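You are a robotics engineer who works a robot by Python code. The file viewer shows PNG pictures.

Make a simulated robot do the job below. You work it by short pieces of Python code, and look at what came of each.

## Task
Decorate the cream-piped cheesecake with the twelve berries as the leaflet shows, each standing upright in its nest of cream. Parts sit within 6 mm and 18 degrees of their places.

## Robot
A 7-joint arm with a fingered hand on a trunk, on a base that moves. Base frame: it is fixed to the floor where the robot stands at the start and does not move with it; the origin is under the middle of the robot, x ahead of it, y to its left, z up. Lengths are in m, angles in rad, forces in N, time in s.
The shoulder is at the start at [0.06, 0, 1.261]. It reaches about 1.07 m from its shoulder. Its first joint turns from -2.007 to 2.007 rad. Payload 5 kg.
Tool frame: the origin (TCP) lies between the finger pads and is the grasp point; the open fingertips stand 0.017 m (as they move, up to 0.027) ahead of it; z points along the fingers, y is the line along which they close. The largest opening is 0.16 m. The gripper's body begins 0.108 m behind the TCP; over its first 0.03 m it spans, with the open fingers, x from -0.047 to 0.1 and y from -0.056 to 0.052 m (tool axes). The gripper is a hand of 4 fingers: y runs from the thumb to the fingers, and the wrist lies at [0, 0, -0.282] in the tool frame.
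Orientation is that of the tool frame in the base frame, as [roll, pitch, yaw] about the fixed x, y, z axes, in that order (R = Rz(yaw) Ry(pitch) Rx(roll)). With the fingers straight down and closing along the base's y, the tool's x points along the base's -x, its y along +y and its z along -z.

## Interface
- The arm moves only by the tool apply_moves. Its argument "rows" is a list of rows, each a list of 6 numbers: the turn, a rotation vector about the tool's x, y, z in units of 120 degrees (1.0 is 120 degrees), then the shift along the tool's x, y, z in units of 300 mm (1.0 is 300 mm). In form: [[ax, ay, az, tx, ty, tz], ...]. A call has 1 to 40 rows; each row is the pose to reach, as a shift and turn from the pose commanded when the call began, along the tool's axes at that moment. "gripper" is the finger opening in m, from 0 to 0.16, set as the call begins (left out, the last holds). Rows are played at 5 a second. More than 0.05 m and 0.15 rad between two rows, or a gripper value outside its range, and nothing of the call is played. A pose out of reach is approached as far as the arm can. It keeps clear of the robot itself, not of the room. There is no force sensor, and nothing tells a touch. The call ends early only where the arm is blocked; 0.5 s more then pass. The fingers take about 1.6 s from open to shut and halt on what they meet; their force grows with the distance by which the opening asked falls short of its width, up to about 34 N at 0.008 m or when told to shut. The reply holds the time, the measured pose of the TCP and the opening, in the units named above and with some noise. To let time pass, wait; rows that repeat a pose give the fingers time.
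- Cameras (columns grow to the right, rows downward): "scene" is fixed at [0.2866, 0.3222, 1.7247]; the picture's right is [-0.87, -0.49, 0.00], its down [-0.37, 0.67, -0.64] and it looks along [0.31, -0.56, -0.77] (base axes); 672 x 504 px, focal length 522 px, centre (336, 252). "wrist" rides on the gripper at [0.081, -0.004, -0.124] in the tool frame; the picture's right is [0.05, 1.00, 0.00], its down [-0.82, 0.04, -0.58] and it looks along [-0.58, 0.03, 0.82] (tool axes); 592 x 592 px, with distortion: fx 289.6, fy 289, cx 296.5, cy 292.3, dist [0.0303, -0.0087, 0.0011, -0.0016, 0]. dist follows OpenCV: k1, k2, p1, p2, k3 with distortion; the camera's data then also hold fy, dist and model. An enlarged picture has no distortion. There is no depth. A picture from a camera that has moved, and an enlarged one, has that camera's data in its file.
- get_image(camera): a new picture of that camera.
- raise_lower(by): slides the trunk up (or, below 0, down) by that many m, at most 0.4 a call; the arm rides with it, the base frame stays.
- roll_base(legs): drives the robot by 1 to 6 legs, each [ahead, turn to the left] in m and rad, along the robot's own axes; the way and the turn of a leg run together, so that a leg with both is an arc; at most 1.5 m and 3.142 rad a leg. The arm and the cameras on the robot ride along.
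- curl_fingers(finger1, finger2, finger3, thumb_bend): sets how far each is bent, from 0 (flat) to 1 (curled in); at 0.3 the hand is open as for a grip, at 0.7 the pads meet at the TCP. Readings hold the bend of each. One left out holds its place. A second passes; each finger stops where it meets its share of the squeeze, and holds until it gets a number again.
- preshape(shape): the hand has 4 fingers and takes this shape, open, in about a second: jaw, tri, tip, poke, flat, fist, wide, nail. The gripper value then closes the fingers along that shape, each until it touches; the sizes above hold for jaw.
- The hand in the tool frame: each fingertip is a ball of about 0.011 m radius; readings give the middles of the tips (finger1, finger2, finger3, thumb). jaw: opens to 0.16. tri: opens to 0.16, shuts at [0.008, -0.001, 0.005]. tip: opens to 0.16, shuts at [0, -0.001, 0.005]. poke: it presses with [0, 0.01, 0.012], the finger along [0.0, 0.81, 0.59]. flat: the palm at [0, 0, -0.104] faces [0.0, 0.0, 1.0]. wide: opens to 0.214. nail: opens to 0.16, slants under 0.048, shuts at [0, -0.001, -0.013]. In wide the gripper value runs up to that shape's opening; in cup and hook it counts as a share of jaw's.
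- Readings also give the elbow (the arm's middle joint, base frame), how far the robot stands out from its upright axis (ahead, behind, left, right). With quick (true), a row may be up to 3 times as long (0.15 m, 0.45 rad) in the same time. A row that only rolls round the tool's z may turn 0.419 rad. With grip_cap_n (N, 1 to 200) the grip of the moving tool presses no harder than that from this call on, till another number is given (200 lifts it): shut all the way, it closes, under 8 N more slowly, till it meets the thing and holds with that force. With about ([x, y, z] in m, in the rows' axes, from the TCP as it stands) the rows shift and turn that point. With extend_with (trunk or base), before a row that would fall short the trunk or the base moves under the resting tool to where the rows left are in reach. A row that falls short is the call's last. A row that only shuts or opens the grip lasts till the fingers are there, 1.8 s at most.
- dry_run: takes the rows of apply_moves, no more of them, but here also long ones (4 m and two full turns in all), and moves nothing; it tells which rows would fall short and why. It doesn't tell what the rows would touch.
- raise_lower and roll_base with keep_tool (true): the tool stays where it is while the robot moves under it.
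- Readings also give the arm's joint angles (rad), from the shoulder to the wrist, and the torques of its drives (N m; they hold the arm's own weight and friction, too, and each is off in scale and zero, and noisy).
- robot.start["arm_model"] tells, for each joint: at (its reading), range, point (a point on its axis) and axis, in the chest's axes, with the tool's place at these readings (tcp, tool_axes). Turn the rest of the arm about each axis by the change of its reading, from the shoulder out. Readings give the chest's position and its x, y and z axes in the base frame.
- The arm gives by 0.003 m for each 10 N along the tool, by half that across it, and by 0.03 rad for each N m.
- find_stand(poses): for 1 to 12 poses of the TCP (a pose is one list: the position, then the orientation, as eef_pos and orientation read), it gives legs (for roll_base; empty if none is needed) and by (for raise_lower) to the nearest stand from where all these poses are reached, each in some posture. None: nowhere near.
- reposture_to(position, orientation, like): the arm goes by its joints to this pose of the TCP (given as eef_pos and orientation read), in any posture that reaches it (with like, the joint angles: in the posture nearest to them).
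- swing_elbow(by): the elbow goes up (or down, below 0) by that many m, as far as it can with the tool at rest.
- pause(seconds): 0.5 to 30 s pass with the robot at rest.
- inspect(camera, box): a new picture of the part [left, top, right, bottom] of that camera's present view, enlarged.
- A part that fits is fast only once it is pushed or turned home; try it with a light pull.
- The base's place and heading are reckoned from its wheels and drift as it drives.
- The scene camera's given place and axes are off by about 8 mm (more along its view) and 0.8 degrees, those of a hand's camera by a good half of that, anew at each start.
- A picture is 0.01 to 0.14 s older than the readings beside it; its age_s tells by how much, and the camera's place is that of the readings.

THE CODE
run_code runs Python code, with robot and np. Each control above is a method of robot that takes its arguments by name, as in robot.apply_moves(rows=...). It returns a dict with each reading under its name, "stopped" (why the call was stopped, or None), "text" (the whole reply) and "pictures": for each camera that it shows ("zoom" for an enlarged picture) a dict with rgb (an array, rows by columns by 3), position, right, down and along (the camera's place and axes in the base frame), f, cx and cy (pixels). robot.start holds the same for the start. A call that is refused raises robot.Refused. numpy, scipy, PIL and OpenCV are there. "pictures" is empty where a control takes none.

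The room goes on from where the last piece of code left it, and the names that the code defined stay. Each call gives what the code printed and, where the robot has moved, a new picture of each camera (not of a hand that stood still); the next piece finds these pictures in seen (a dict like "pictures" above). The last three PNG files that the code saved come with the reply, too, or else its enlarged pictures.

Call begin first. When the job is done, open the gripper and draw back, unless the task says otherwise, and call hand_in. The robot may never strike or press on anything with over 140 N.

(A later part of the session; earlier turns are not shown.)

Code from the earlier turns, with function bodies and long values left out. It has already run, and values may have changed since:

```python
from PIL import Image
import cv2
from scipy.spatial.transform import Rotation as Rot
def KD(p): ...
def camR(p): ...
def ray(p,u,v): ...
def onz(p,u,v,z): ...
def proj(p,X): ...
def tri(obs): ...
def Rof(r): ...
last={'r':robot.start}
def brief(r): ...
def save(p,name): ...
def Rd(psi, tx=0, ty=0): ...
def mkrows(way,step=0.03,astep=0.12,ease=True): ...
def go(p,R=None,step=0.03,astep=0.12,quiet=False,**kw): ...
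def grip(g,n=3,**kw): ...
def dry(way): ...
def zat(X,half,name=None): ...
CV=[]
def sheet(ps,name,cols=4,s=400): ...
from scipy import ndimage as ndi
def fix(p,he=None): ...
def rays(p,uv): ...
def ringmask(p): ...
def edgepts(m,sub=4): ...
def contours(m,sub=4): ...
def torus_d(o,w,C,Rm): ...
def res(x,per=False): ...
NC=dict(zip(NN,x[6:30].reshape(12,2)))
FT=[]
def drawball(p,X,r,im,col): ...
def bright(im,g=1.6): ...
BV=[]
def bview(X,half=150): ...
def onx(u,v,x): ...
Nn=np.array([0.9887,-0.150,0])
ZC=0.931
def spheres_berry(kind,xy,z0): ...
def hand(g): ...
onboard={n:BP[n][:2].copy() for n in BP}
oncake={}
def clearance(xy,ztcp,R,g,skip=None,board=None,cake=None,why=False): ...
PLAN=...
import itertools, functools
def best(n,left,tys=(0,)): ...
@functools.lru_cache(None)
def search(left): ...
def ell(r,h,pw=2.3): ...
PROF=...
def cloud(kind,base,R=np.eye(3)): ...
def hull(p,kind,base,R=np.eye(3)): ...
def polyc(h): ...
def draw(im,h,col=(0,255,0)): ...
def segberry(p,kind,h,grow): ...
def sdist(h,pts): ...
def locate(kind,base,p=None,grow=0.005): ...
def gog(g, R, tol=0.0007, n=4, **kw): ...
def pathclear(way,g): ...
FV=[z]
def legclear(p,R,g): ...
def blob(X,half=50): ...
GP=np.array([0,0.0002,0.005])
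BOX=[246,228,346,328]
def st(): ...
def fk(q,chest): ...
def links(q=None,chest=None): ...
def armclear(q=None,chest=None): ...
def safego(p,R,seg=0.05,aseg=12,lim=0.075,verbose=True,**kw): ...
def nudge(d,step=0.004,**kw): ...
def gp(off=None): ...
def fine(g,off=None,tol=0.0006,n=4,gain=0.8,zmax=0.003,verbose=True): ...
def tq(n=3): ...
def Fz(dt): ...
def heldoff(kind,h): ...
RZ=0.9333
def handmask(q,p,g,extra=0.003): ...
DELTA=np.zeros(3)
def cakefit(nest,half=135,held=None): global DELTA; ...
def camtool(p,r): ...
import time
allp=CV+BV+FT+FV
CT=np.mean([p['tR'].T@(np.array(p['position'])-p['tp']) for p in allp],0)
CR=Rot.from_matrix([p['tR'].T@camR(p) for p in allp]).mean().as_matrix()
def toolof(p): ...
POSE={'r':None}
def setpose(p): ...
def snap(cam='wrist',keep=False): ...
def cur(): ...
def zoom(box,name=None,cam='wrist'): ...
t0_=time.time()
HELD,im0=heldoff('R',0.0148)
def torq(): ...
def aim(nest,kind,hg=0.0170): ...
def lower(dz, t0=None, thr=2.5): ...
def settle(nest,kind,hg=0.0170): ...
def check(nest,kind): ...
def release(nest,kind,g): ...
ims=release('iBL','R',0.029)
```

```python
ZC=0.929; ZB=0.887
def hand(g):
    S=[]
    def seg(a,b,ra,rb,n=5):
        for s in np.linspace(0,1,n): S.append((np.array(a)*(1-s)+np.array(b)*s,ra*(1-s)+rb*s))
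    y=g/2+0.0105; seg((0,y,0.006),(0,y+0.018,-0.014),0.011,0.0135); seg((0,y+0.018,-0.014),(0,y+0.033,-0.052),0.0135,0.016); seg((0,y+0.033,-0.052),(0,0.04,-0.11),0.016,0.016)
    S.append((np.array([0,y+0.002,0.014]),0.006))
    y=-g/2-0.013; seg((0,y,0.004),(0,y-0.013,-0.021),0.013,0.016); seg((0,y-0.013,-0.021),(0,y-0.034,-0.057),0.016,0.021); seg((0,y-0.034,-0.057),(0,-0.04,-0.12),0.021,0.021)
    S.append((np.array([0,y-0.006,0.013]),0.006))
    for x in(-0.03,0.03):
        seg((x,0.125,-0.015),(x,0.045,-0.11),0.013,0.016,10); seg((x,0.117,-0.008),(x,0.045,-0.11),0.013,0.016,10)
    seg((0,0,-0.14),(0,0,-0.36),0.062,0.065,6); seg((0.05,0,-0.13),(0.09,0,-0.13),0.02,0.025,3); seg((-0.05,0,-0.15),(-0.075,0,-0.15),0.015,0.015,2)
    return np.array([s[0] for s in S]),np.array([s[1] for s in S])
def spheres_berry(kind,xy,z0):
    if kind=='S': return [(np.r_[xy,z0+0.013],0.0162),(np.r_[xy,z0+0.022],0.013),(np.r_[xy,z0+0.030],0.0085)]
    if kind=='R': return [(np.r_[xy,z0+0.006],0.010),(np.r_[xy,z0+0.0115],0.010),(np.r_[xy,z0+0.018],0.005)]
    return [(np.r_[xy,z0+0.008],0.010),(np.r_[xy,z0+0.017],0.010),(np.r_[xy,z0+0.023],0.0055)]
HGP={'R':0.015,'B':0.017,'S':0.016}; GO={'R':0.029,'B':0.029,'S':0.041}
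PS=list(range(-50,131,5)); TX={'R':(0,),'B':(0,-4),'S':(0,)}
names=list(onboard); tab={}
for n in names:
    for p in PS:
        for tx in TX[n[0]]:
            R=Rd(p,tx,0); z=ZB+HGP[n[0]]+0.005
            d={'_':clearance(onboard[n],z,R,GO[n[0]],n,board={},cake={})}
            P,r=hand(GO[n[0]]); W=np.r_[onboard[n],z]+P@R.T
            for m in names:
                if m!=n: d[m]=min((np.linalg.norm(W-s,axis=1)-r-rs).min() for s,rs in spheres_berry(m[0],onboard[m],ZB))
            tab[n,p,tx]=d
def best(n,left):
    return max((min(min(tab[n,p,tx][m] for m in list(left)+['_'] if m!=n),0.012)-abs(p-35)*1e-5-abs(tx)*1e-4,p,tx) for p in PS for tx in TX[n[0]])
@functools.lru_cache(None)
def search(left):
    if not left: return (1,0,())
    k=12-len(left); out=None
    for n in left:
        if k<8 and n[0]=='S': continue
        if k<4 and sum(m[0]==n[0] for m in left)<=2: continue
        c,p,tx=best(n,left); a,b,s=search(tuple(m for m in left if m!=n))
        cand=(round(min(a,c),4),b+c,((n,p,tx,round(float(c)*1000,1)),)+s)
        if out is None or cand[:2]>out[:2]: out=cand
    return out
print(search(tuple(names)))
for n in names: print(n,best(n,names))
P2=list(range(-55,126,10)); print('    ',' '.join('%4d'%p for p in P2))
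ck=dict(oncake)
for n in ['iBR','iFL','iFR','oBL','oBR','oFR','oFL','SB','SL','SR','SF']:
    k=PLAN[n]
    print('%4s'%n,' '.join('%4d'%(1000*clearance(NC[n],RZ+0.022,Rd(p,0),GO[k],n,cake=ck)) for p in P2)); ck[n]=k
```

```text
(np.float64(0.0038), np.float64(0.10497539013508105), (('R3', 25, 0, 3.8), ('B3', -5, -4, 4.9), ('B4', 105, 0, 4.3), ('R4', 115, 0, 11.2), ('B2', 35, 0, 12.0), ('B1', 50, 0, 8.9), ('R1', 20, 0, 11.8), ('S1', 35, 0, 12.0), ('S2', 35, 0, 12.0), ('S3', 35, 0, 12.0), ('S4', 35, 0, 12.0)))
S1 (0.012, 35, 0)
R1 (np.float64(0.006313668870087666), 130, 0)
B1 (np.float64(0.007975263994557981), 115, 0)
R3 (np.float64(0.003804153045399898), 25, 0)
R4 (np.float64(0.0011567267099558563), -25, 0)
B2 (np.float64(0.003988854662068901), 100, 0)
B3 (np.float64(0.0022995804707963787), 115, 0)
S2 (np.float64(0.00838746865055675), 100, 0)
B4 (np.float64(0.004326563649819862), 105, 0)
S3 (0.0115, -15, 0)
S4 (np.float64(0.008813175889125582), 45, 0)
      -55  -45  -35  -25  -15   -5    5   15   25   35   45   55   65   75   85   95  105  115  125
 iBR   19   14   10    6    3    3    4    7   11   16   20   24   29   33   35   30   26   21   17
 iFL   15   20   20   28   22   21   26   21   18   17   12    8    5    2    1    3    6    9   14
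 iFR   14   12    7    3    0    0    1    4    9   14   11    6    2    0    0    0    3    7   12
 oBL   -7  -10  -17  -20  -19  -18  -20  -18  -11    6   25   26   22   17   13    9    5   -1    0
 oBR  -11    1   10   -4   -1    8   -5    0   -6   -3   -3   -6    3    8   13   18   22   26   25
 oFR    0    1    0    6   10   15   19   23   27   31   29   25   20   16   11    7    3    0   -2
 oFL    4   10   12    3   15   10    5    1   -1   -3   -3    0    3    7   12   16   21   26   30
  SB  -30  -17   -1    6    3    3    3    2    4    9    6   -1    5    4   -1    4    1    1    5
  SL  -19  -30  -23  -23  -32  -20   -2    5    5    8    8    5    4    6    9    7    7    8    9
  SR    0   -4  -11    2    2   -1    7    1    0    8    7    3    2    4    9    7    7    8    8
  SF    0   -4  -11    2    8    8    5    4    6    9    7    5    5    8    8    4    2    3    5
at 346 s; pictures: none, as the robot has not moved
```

```python
AIM=np.array([0,0.0007,0.005])
def transit(xy,z,R,g=None,zt=1.015,step=0.025):
    p0,Ra=cur(); xy=np.array(xy)
    def out(p): return p-Nn*max(0,p@Nn-0.60)
    a=np.r_[p0[:2],zt]; b=np.r_[xy,zt]
    way=[(a,Ra),(out(a),Ra),(out(b),R),(b,R),(np.r_[xy,z],R)]
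    c=pathclear(way[:4],0.04); d=dry(way).split('\n')[0]; print('  path',c,d)
    assert c[0]>0.012 and d.startswith('every')
    kw={} if g is None else dict(gripper=g)
    held=last['r']['finger_gap'] if g is None else None
    for i,(p_,R_) in enumerate(way):
        p1,R1=cur()
        if np.linalg.norm(p_-p1)<0.004 and i<4 and Rot.from_matrix(R1.T@R_).magnitude()<0.02: continue
        go(p_,R_,step=step if i<4 else 0.015,astep=0.1,quiet=True,**kw); kw={}
        if held and last['r']['finger_gap']<held-0.004: raise RuntimeError('grip changed '+st())
    print(' ',st(),last['r']['elbow'],last['r']['joint angles'],last['r']['chest position'][2])
def rel(kind,guess,h=None):
    # berry base relative to the aim point, from one picture
    snap(); g=gp(AIM); z=ZB if h is None else g[2]-h
    b,im=locate(kind,np.r_[guess[:2],z],grow=0.004); g=gp(AIM); print('  berry - pinch mm',np.round((b-g)*1000,1))
    return b,b-g,im
def approach(n,psi,tx=0):
    kind=n[0]; R=Rd(psi,tx,0); print(n,clearance(onboard[n],ZB+0.02,R,GO[kind],n,cake={},why=True))
    transit(onboard[n],ZB+(0.06 if kind!='S' else 0.07),R,g=GO[kind])
    b,e,im0=rel(kind,onboard[n]); nudge(e+[0,0,0.034 if kind!='S' else 0.042],0.007)
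    b,e,im1=rel(kind,b); assert np.linalg.norm(e[:2])<0.003; nudge(e+[0,0,0.022],0.004)
    b,e,im2=rel(kind,b); onboard[n]=b[:2]; print(st())
    return b,e,[im0,im1,im2]
b,e,ims=approach('R3',25); sheet(ims,'a1.png',3,592)
```

```text
R3 (np.float64(0.003904153045399898), 'R4')
  path (np.float64(0.0385), 'iBL') every row is in reach
  t 354.0 gap 0.0285 sep 0.0522 f2 [0.     0.0253 0.0068] th [-0.0004 -0.0269  0.0042] [0.3744, 0.086, 1.4926] [-0.339, 0.902, -0.571, 1.689, -2.244, -0.873, 0.798] 1.2814
  located R [ 0.6348 -0.0503  0.887 ] grow mm -0.01 med res 0.23
  berry - pinch mm [  0.9  -2.9 -54.6]
  located R [ 0.6357 -0.0509  0.887 ] grow mm 0.04 med res 0.26
  berry - pinch mm [  2.    0.6 -35.3]
  located R [ 0.6366 -0.0509  0.887 ] grow mm 0.14 med res 0.28
  berry - pinch mm [  0.1   0.6 -22.4]
t 356.1 gap 0.0285 sep 0.0522 f2 [0.     0.0253 0.0068] th [-0.0004 -0.0269  0.0042]
at 356 s; pictures: scene, wrist, a1.png
```

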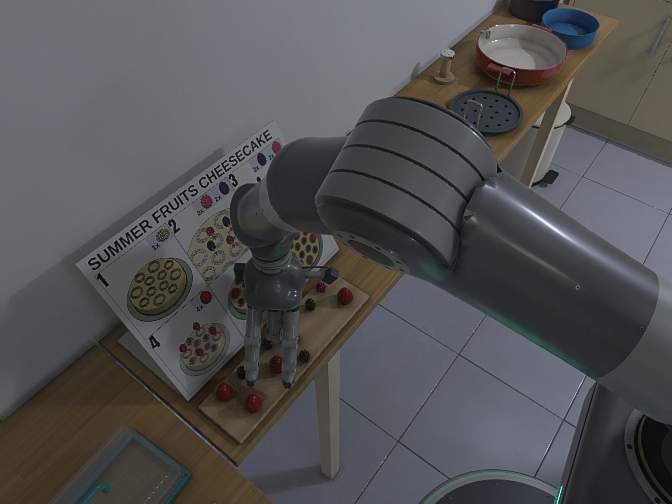

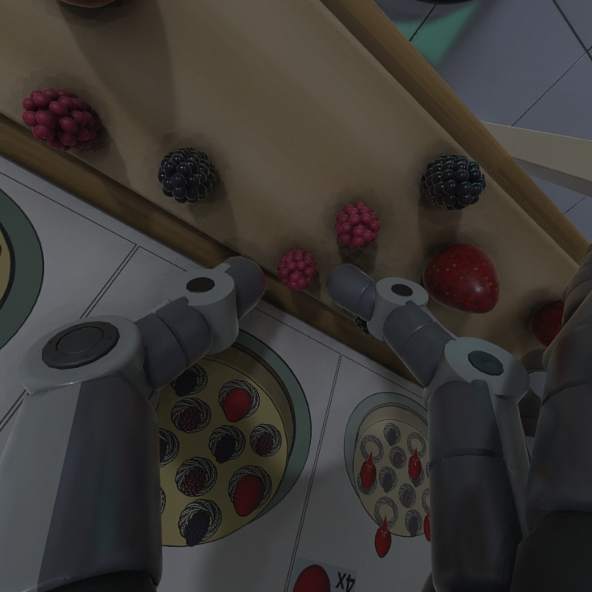

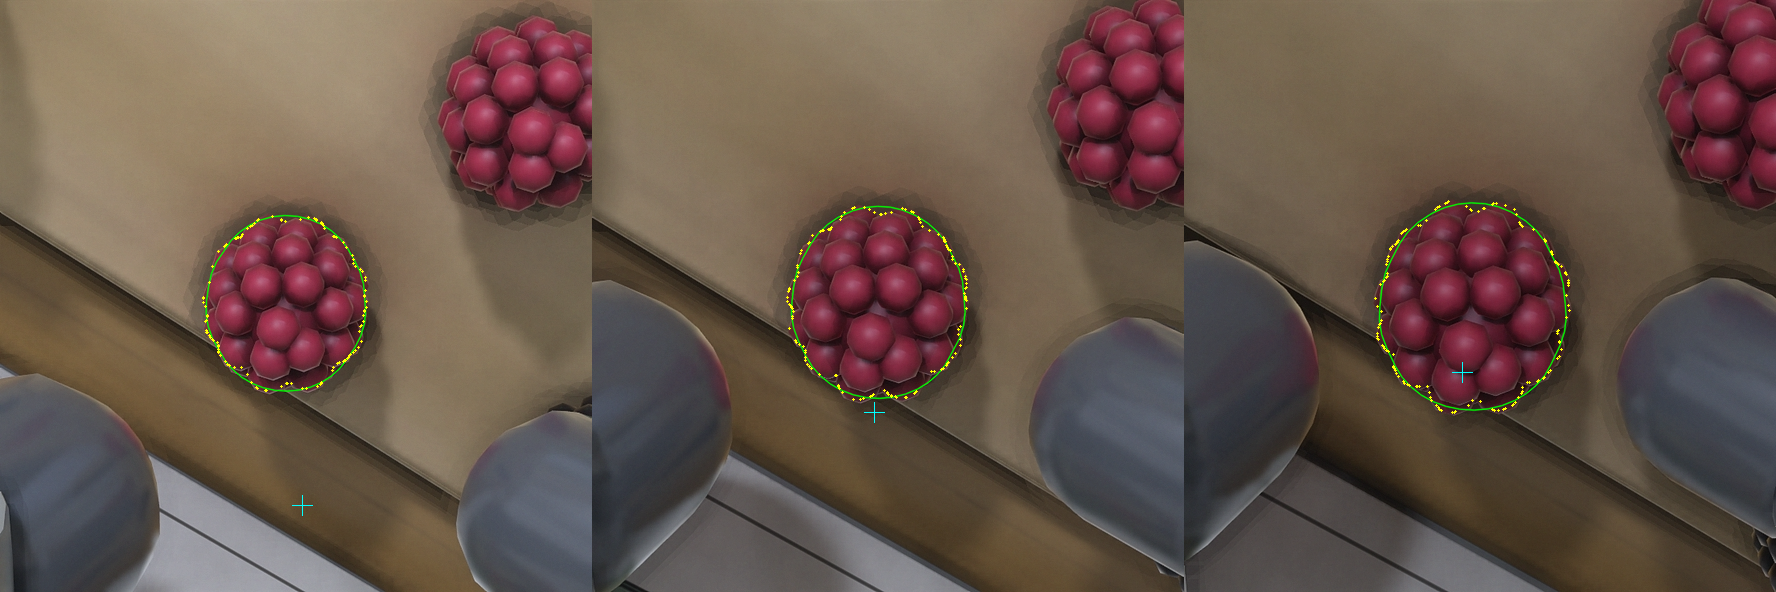

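```python
def touchdown(n,b,e,back=0.0016):
    kind=n[0]; t0=torq(); z0=-e[2]
    if np.linalg.norm(e[:2])>0.0005: nudge(np.r_[e[:2],-0.001]); z0-=0.001; t0=torq()
    d,hit=lower(z0-0.011,t0); print('  nominal height at touch',round((z0-d)*1000,1),'read z',gp()[2])
    assert hit
    nudge((0,0,back+HGP[kind]-0.015)); print('  F',round(Fz(torq()-t0),1))
    b,e,im=rel(kind,b,h=HGP[kind]+0.0003); return b,e,[im,bright(snap()['rgb'],1.5)]
b,e,ims=touchdown('R3',b,e); sheet(ims,'a1.png',2,592)
z=zoom([220,300,340,420],'a2.png',cam='scene')
```

```text
touch after 6.3 mm, F 6.2
  nominal height at touch 15.2 read z 0.9032924024941853
  F 0.8
  located R [ 0.6355 -0.0499  0.8881] grow mm 0.03 med res 0.28
  berry - pinch mm [ -0.4  -1.1 -15.3]
at 360 s; pictures: scene, wrist, a1.png, a2.png
```

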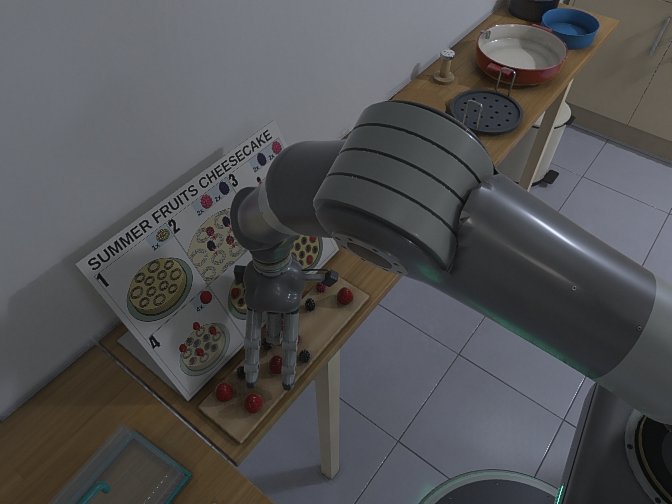

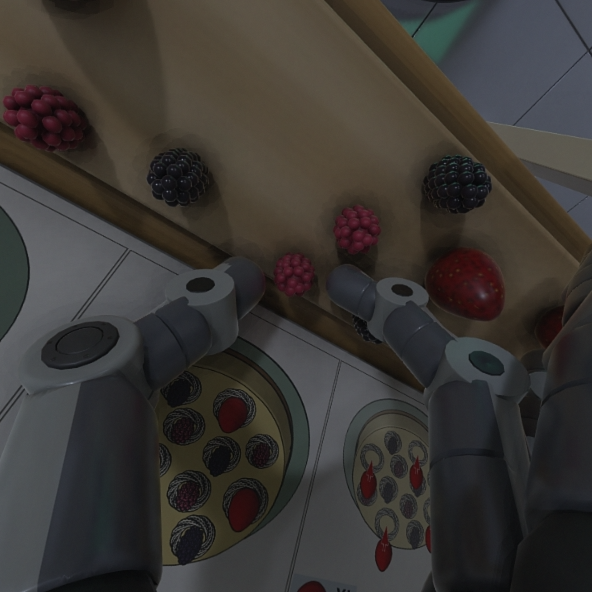

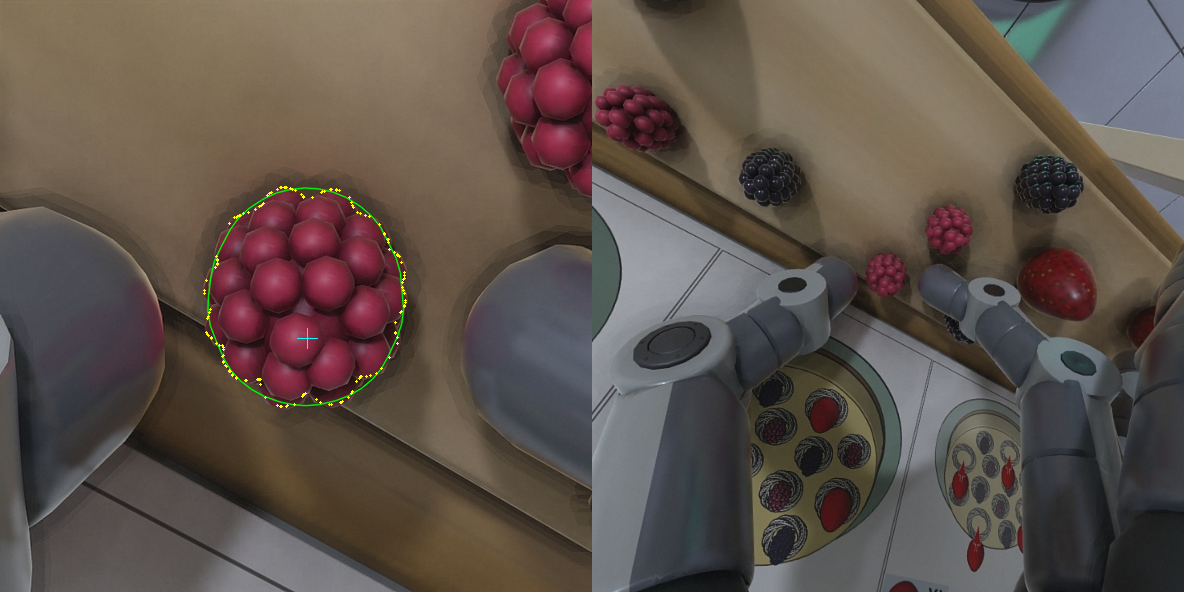

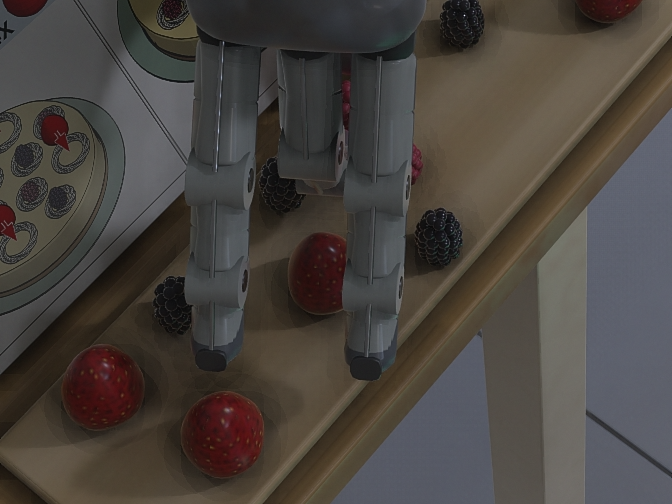

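```python
AIM=np.array([-0.001,0.0005,0.005])
FORCE={'R':1.5,'B':1.5,'S':2.0}
def centre(n,b,tol=0.0007):
    kind=n[0]
    for i in range(2):
        b,e,im=rel(kind,b,h=HGP[kind]+0.0003)
        if np.linalg.norm(e[:2])<tol or i==1: break
        nudge(np.r_[e[:2],0])
    return b,e,im
def take(n):
    global HELD
    kind=n[0]; ims=[bright(zoom(BOX)['rgb'],1.6)]
    grip(0.0,1,grip_cap_n=FORCE[kind]); last['r']=robot.pause(seconds=0.6); print(st()); ims.append(bright(zoom(BOX)['rgb'],1.6))
    nudge((0,0,0.005),0.002); print(st()); ims.append(bright(zoom(BOX)['rgb'],1.6))
    last['r']=robot.pause(seconds=4); print(st()); ims.append(bright(zoom(BOX)['rgb'],1.6))
    HELD,im=heldoff(kind,HGP[kind]); print('  held',HELD)
    return ims+[im]
b,e,im=centre('R3',b)
ims=take('R3'); sheet([im]+ims,'a1.png',3,500)
```

```text
located R [ 0.6356 -0.05    0.8881] grow mm 0.05 med res 0.29
  berry - pinch mm [ -1.3  -1.3 -15.3]
  located R [ 0.6354 -0.0517  0.8885] grow mm 0.06 med res 0.29
  berry - pinch mm [ -0.2   0.5 -15.3]
t 361.4 gap 0.0184 sep 0.0421 f2 [0.     0.0194 0.0063] th [-0.0005 -0.0227  0.0038]
t 362.5 gap 0.0182 sep 0.0421 f2 [0.     0.0194 0.0063] th [-0.0005 -0.0227  0.0038]
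t 366.5 gap 0.0182 sep 0.0421 f2 [0.     0.0194 0.0063] th [-0.0005 -0.0227  0.0038]
  located R [ 0.6367 -0.0519  0.8924] grow mm 0.12 med res 0.28
  held [-0.0009 -0.0001  0.02  ]
at 367 s; pictures: scene, wrist, a1.png
```

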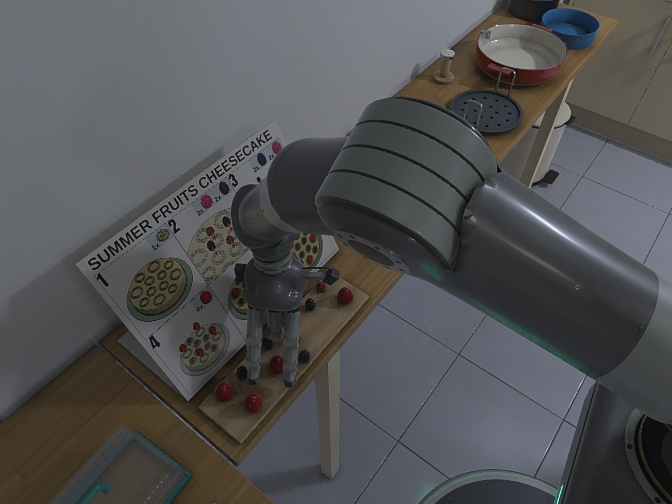

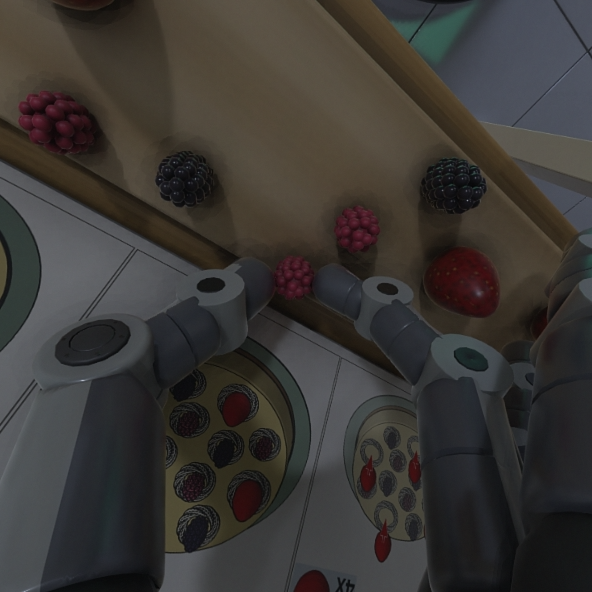

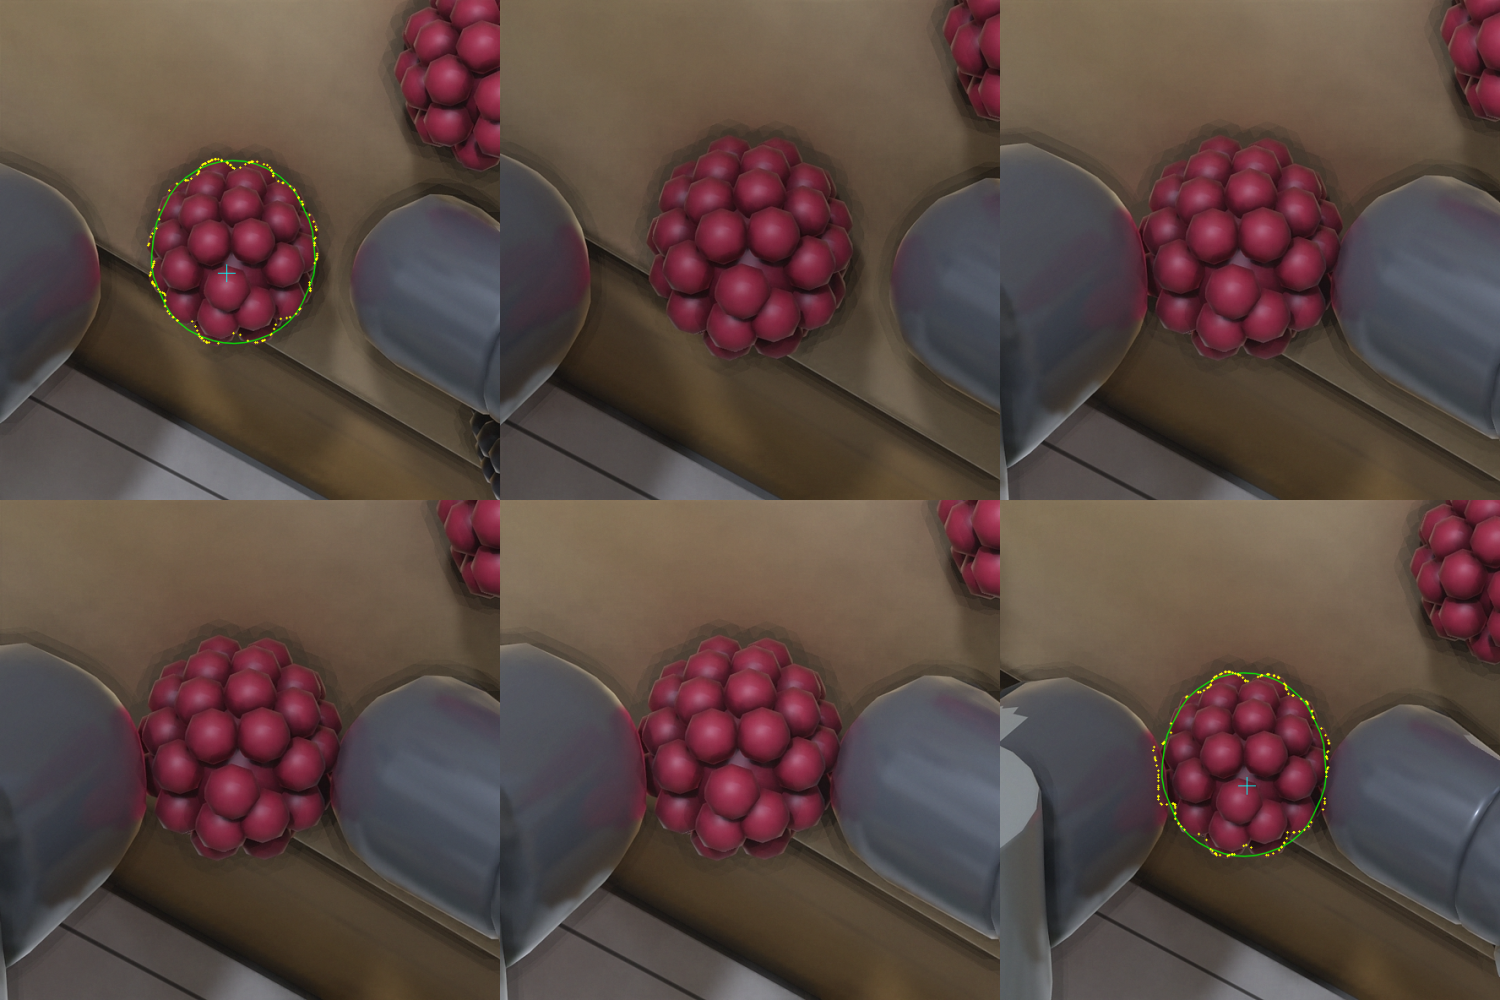

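```python
def carry(n,nest,psi,tx=0):
    global HELD
    kind=n[0]; assert PLAN[nest]==kind and nest not in oncake
    R=Rd(psi,tx,0); print(nest,clearance(NC[nest],RZ+0.022,R,GO[kind],nest,why=True))
    nudge((0,0,0.035),0.007); onboard.pop(n,None); print(st())
    transit(NC[nest],RZ+(0.058 if kind!='S' else 0.065),R,step=0.02)
    HELD,im=heldoff(kind,HGP[kind]); print('  held',HELD); return im
im=carry('R3','iFR',35)
ims=settle('iFR','R'); sheet([im]+ims[1:],'a1.png',3,592)
```

```text
iFR (np.float64(0.05456330986800972), 'iBL')
t 367.9 gap 0.0182 sep 0.0421 f2 [0.     0.0194 0.0063] th [-0.0005 -0.0227  0.0038]
  path (np.float64(0.0235), 'B3') every row is in reach
  t 376.5 gap 0.0190 sep 0.0406 f2 [0.0004 0.0179 0.0057] th [-0.0005 -0.0227  0.0038] [0.3813, -0.1797, 1.4126] [0.452, 1.134, -0.541, 1.011, -2.227, -1.323, 0.365] 1.2807
  located R [ 0.6086 -0.4679  0.9708] grow mm -0.06 med res 0.33
  held [-0.001 -0.     0.02 ]
  cake delta mm [-0.  -0.7  0.8] rot deg [-0.43  0.21 -0.03] n 1108 med 0.14
  to go mm [  0.2  -0.3 -34.7] base above ring centre 36.7
  cake delta mm [-0.   0.5  1.3] rot deg [-0.41  0.22  0.09] n 1066 med 0.15
  to go mm [  0.2  -0.2 -13.5] base above ring centre 15.5
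  cake delta mm [0.4 0.6 1. ] rot deg [-0.39  0.18 -0.12] n 1075 med 0.14
  to go mm [ 0.5  0.5 -5.6] base above ring centre 7.6
  cake delta mm [ 0.8 -0.1  0.7] rot deg [-0.33  0.36  0.02] n 1092 med 0.15
  to go mm [-0.6  0.3 -5.3] base above ring centre 7.3
  no touch, F 0.2
  cake delta mm [ 1.  -0.3  1.3] rot deg [-0.45  0.26 -0.11] n 1006 med 0.14
  to go mm [-0.5 -0.6 -0.6] base above ring centre 2.6
t 382.1 gap 0.0190 sep 0.0406 f2 [0.0004 0.0179 0.0057] th [-0.0005 -0.0227  0.0038]
at 382 s; pictures: scene, wrist, a1.png
```

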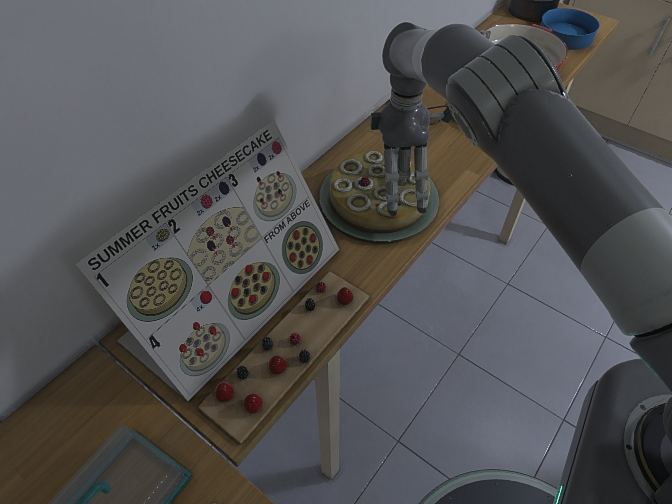

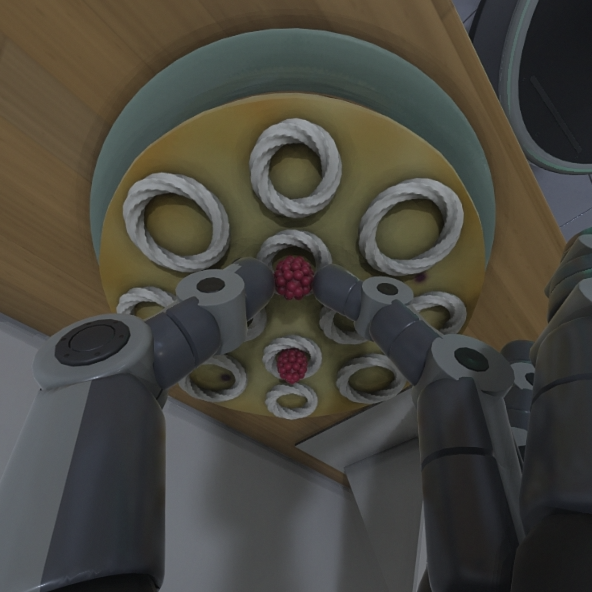

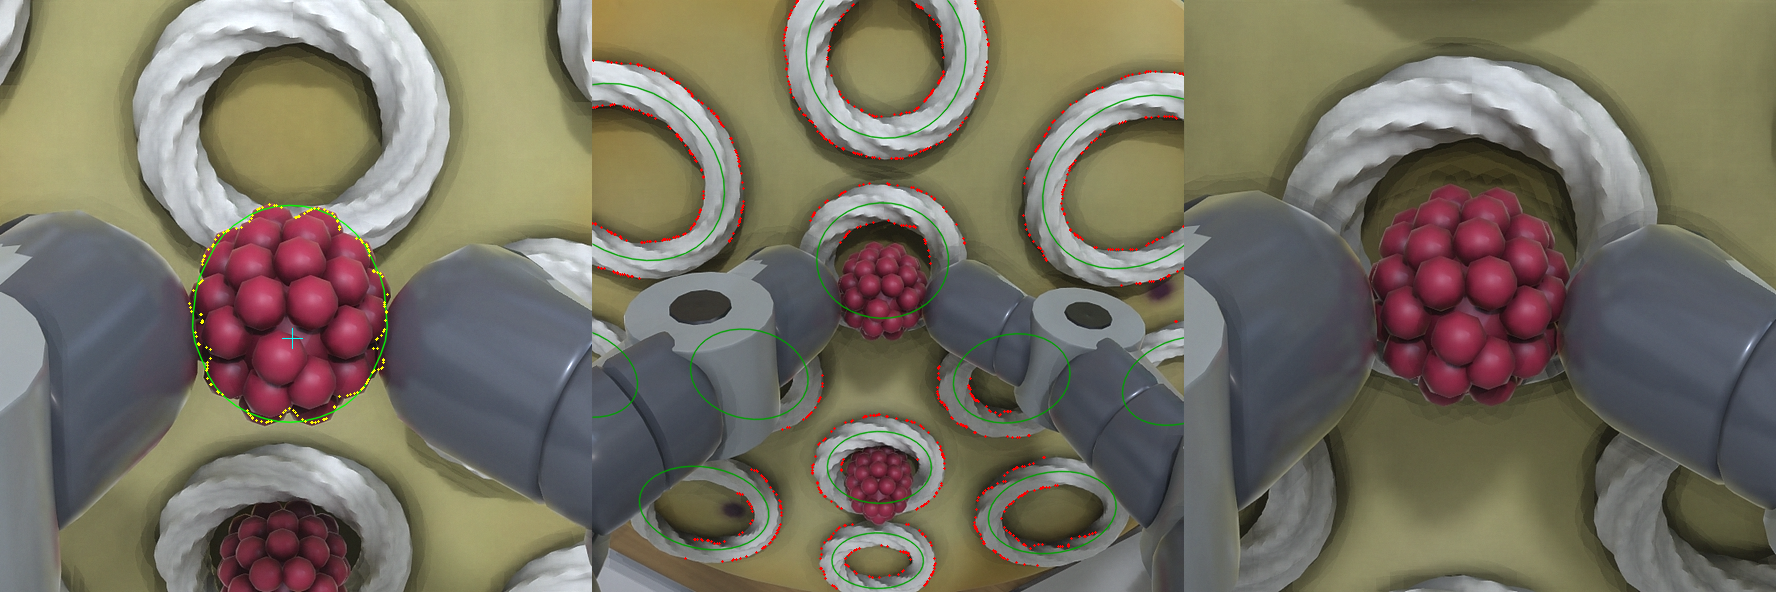

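```python
nudge((-0.0005,-0.0005,-0.0008))
ims=release('iFR','R',0.029); sheet(ims,'a1.png',3,592)
z=zoom([335,145,425,215],'a2.png',cam='scene')
```

```text
t 384.2 gap 0.0290 sep 0.0522 f2 [-0.0006  0.0254  0.006 ] th [-0.0001 -0.0268  0.0033]
  cake delta mm [ 0.8 -1.5  0.7] rot deg [-0.35  0.28 -0.03] n 1213 med 0.15
  located R [ 0.6096 -0.4691  0.9297] grow mm -0.12 med res 0.25
  iFR offset from nest centre mm [ 0. -0.]
at 386 s; pictures: scene, wrist, a1.png, a2.png
```

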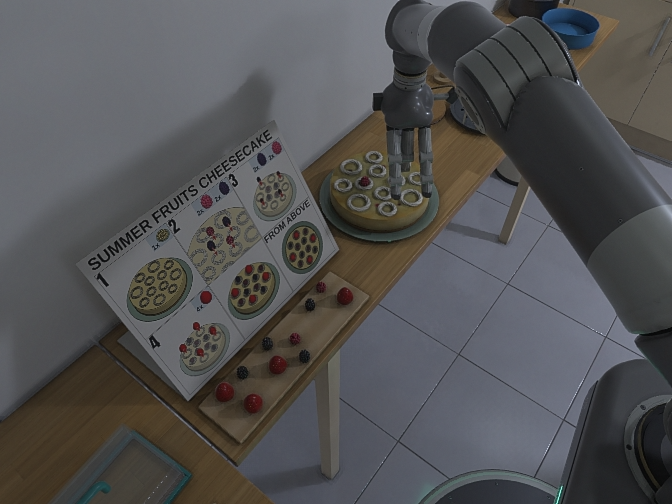

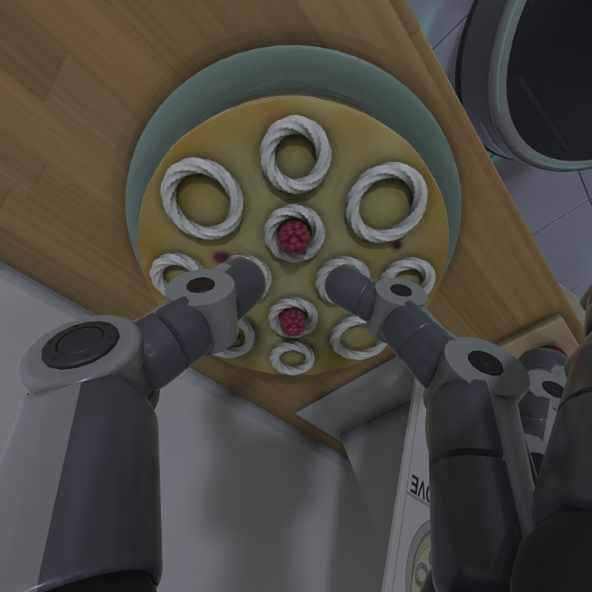

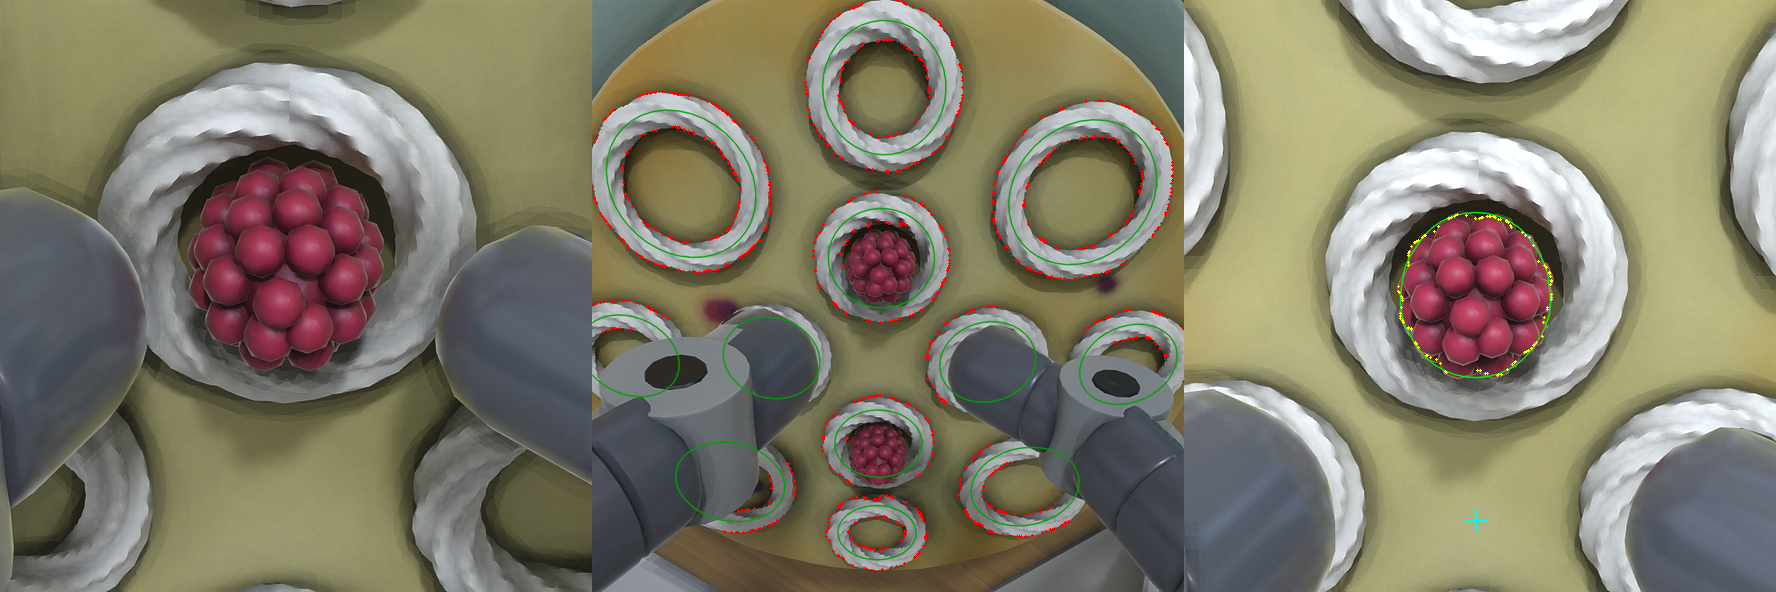

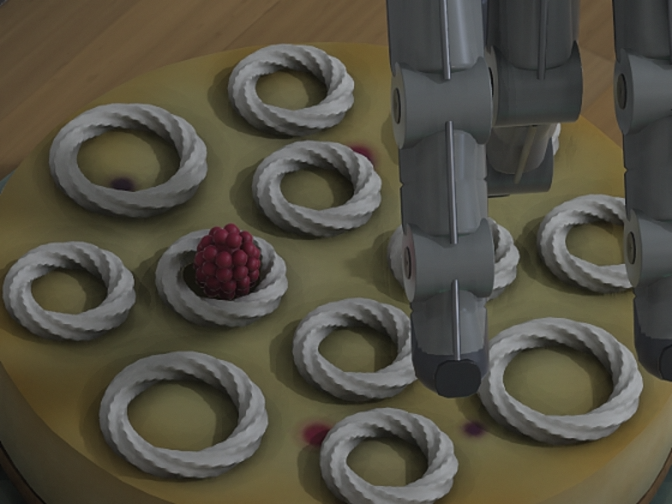

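```python
ZB=0.888
c1=cv2.resize(bright(BV[4]['rgb'],2)[170:310,275:415],(592,592),interpolation=cv2.INTER_CUBIC)[::-1,::-1]
c2=cv2.resize(bright(BV[5]['rgb'],2)[278:418,317:457],(592,592),interpolation=cv2.INTER_CUBIC)[::-1,::-1]
sheet([c1.copy(),c2.copy()],'a2.png',2,592)
PROF['B']=np.array([(0,0.006),(0.001,0.0072),(0.003,0.008),(0.007,0.0093),(0.012,0.0098),(0.016,0.0095),(0.020,0.0085),(0.024,0.0062),(0.027,0.0035),(0.0283,0.0012)])
b,e,ims=approach('B3',-5,-4); sheet(ims,'a1.png',3,592)
```

```text
B3 (np.float64(0.004679495077916504), 'S4')
  path (np.float64(0.0398), 'iFR') every row is in reach
  t 394.5 gap 0.0290 sep 0.0522 f2 [-0.0006  0.0254  0.006 ] th [-0.0001 -0.0268  0.0033] [0.3692, 0.1047, 1.4932] [-0.396, 0.909, -0.588, 1.693, -2.115, -0.92, 1.295] 1.2814
  located B [ 0.6384 -0.0034  0.888 ] grow mm -0.34 med res 0.33
  berry - pinch mm [  2.1  -2.1 -53.7]
  located B [ 0.6396 -0.0037  0.888 ] grow mm -0.12 med res 0.32
  berry - pinch mm [ -0.1   0.5 -35.6]
  located B [ 0.6398 -0.0033  0.888 ] grow mm -0.24 med res 0.33
  berry - pinch mm [  0.8   0.5 -21.4]
t 396.8 gap 0.0290 sep 0.0522 f2 [-0.0006  0.0254  0.006 ] th [-0.0001 -0.0268  0.0033]
at 397 s; pictures: scene, wrist, a2.png, a1.png
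```

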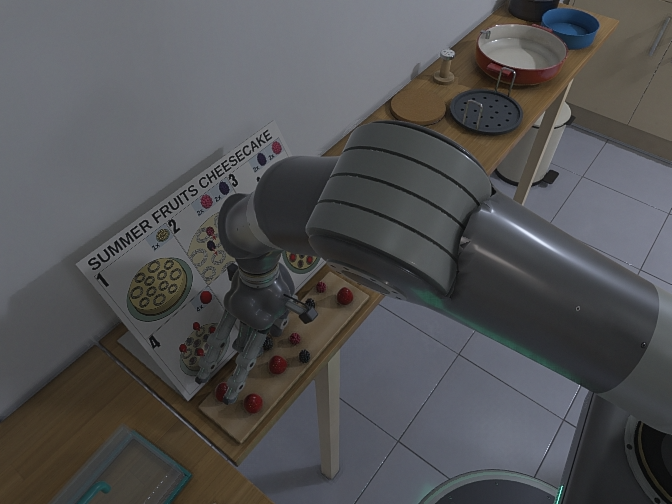

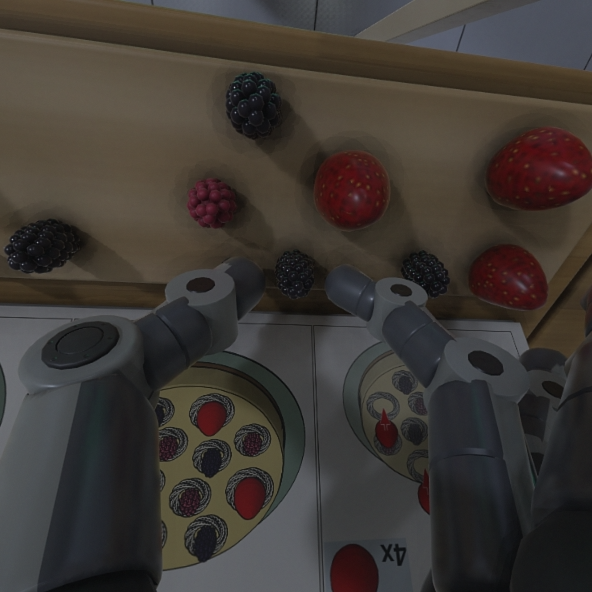

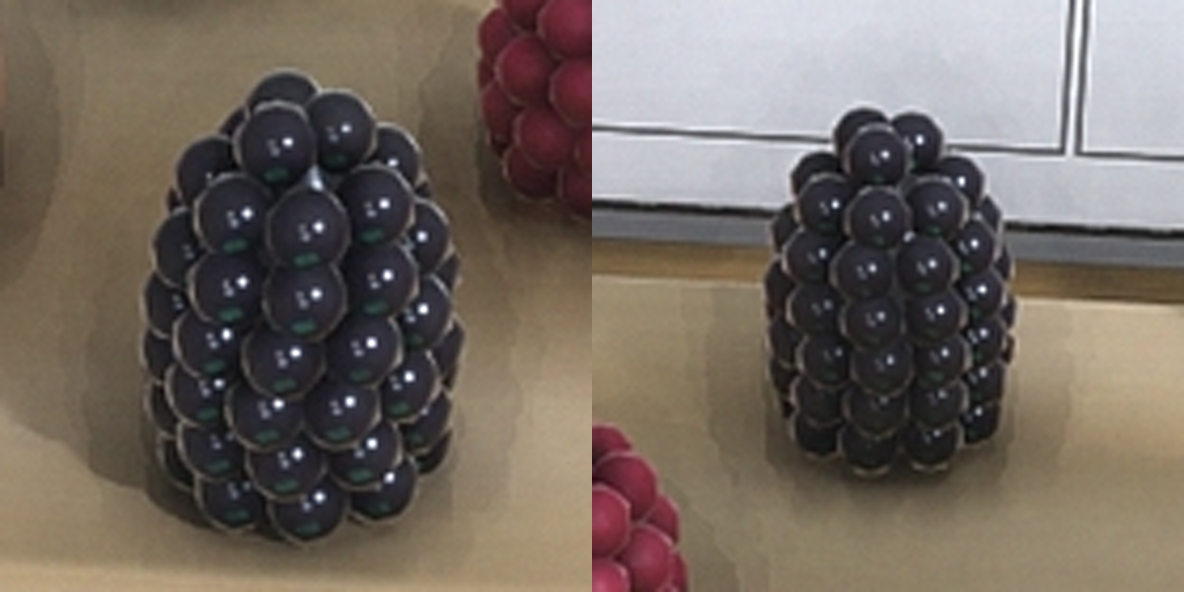

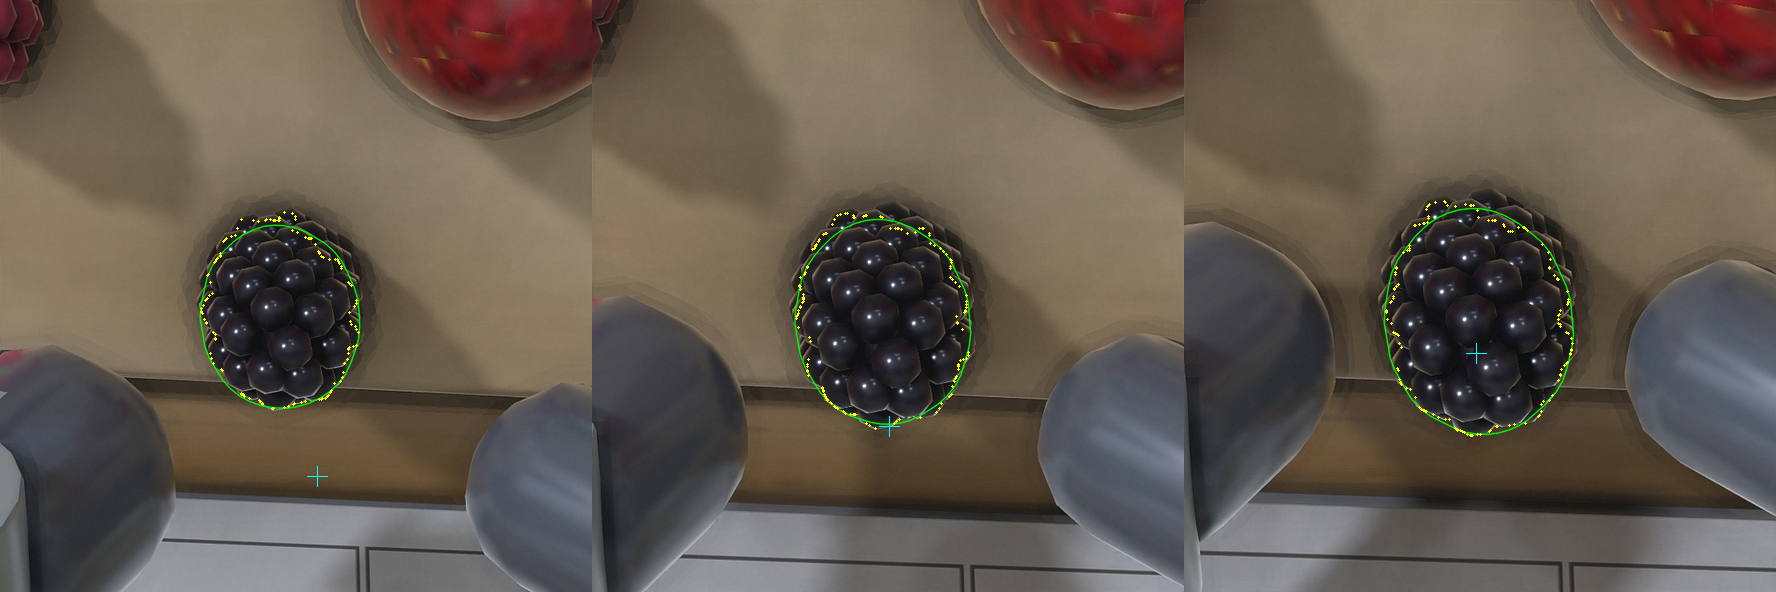

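```python
PROF['B']=np.array([(0,0.0072),(0.001,0.0083),(0.0025,0.0089),(0.007,0.0095),(0.012,0.0097),(0.016,0.0094),(0.020,0.0086),(0.023,0.0072),(0.027,0.0038),(0.0283,0.0015)])
def segberry(p,kind,h,grow):
    roi=np.zeros(p['rgb'].shape[:2],np.uint8); cv2.fillConvexPoly(roi,np.int32(h),1)
    core=roi>0; dist=ndi.distance_transform_edt(roi==0); roi=dist<=grow
    if kind=='B':
        v=cv2.medianBlur(p['rgb'],7).astype(float).max(2)
        vin=np.median(v[ndi.binary_erosion(core,iterations=25)]); vout=np.median(v[(dist>grow+8)&(dist<grow+25)])
        m=v<vin+0.30*(vout-vin)
    else:
        im=cv2.GaussianBlur(p['rgb'],(0,0),1.5).astype(float)+1; m=(im[...,0]/im[...,1]>1.75)
    m=cv2.morphologyEx((m&roi).astype(np.uint8),cv2.MORPH_CLOSE,cv2.getStructuringElement(2,(11,11)))
    m=ndi.binary_fill_holes(m); m=cv2.morphologyEx(m.astype(np.uint8),cv2.MORPH_OPEN,cv2.getStructuringElement(2,(15,15)))
    lab,n=ndi.label(m); k=np.argmax([((lab==i+1)&core).sum() for i in range(n)])+1
    return lab==k
b,e,im=rel('B',b); Image.fromarray(im).save('a1.png')
```

```text
located B [ 0.6389 -0.0032  0.888 ] grow mm 0.07 med res 0.29
  berry - pinch mm [ -0.2   0.6 -21.4]
at 397 s; pictures: a1.png
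```

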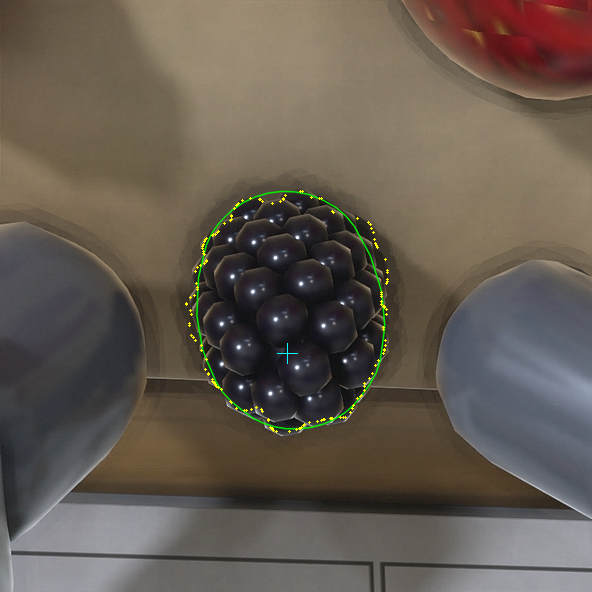

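```python
def touchdown(n,b,e,tx=0,back=0.0016):
    kind=n[0]; t0=torq(); z0=-e[2]; ht=0.015+0.03*abs(np.sin(np.radians(tx)))
    if np.linalg.norm(e[:2])>0.0005: nudge(np.r_[e[:2],-0.001]); z0-=0.001; t0=torq()
    d,hit=lower(z0-(ht-0.0045),t0); print('  nominal height at touch',round((z0-d)*1000,1),'expected',round(ht*1000-1.2,1),'read z',gp()[2])
    assert hit and z0-d<ht+0.002
    nudge((0,0,back+max(0,HGP[kind]-ht))); print('  F',round(Fz(torq()-t0),1))
    return centre(n,b)
b,e,im=touchdown('B3',b,e,-4)
assert np.linalg.norm(e[:2])<0.0013
ims=take('B3'); sheet([im]+ims,'a1.png',3,500)
```

```text
touch after 4.9 mm, F 5.2
  nominal height at touch 15.5 expected 15.9 read z 0.9039924301501231
  F 3.3
  located B [ 0.6391 -0.0038  0.8877] grow mm 0.06 med res 0.36
  berry - pinch mm [ -0.    0.3 -17.3]
t 402.2 gap 0.0181 sep 0.0409 f2 [0.0001 0.0187 0.0062] th [ 0.0003 -0.0222  0.0041]
t 403.0 gap 0.0181 sep 0.0409 f2 [0.0001 0.0187 0.0062] th [ 0.0003 -0.0222  0.0041]
t 407.0 gap 0.0181 sep 0.0409 f2 [0.0001 0.0187 0.0062] th [ 0.0003 -0.0222  0.0041]
  located B [ 0.6385 -0.0031  0.8921] grow mm 0.48 med res 0.6
  held [-0.0007 -0.0007  0.022 ]
at 407 s; pictures: scene, wrist, a1.png
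```

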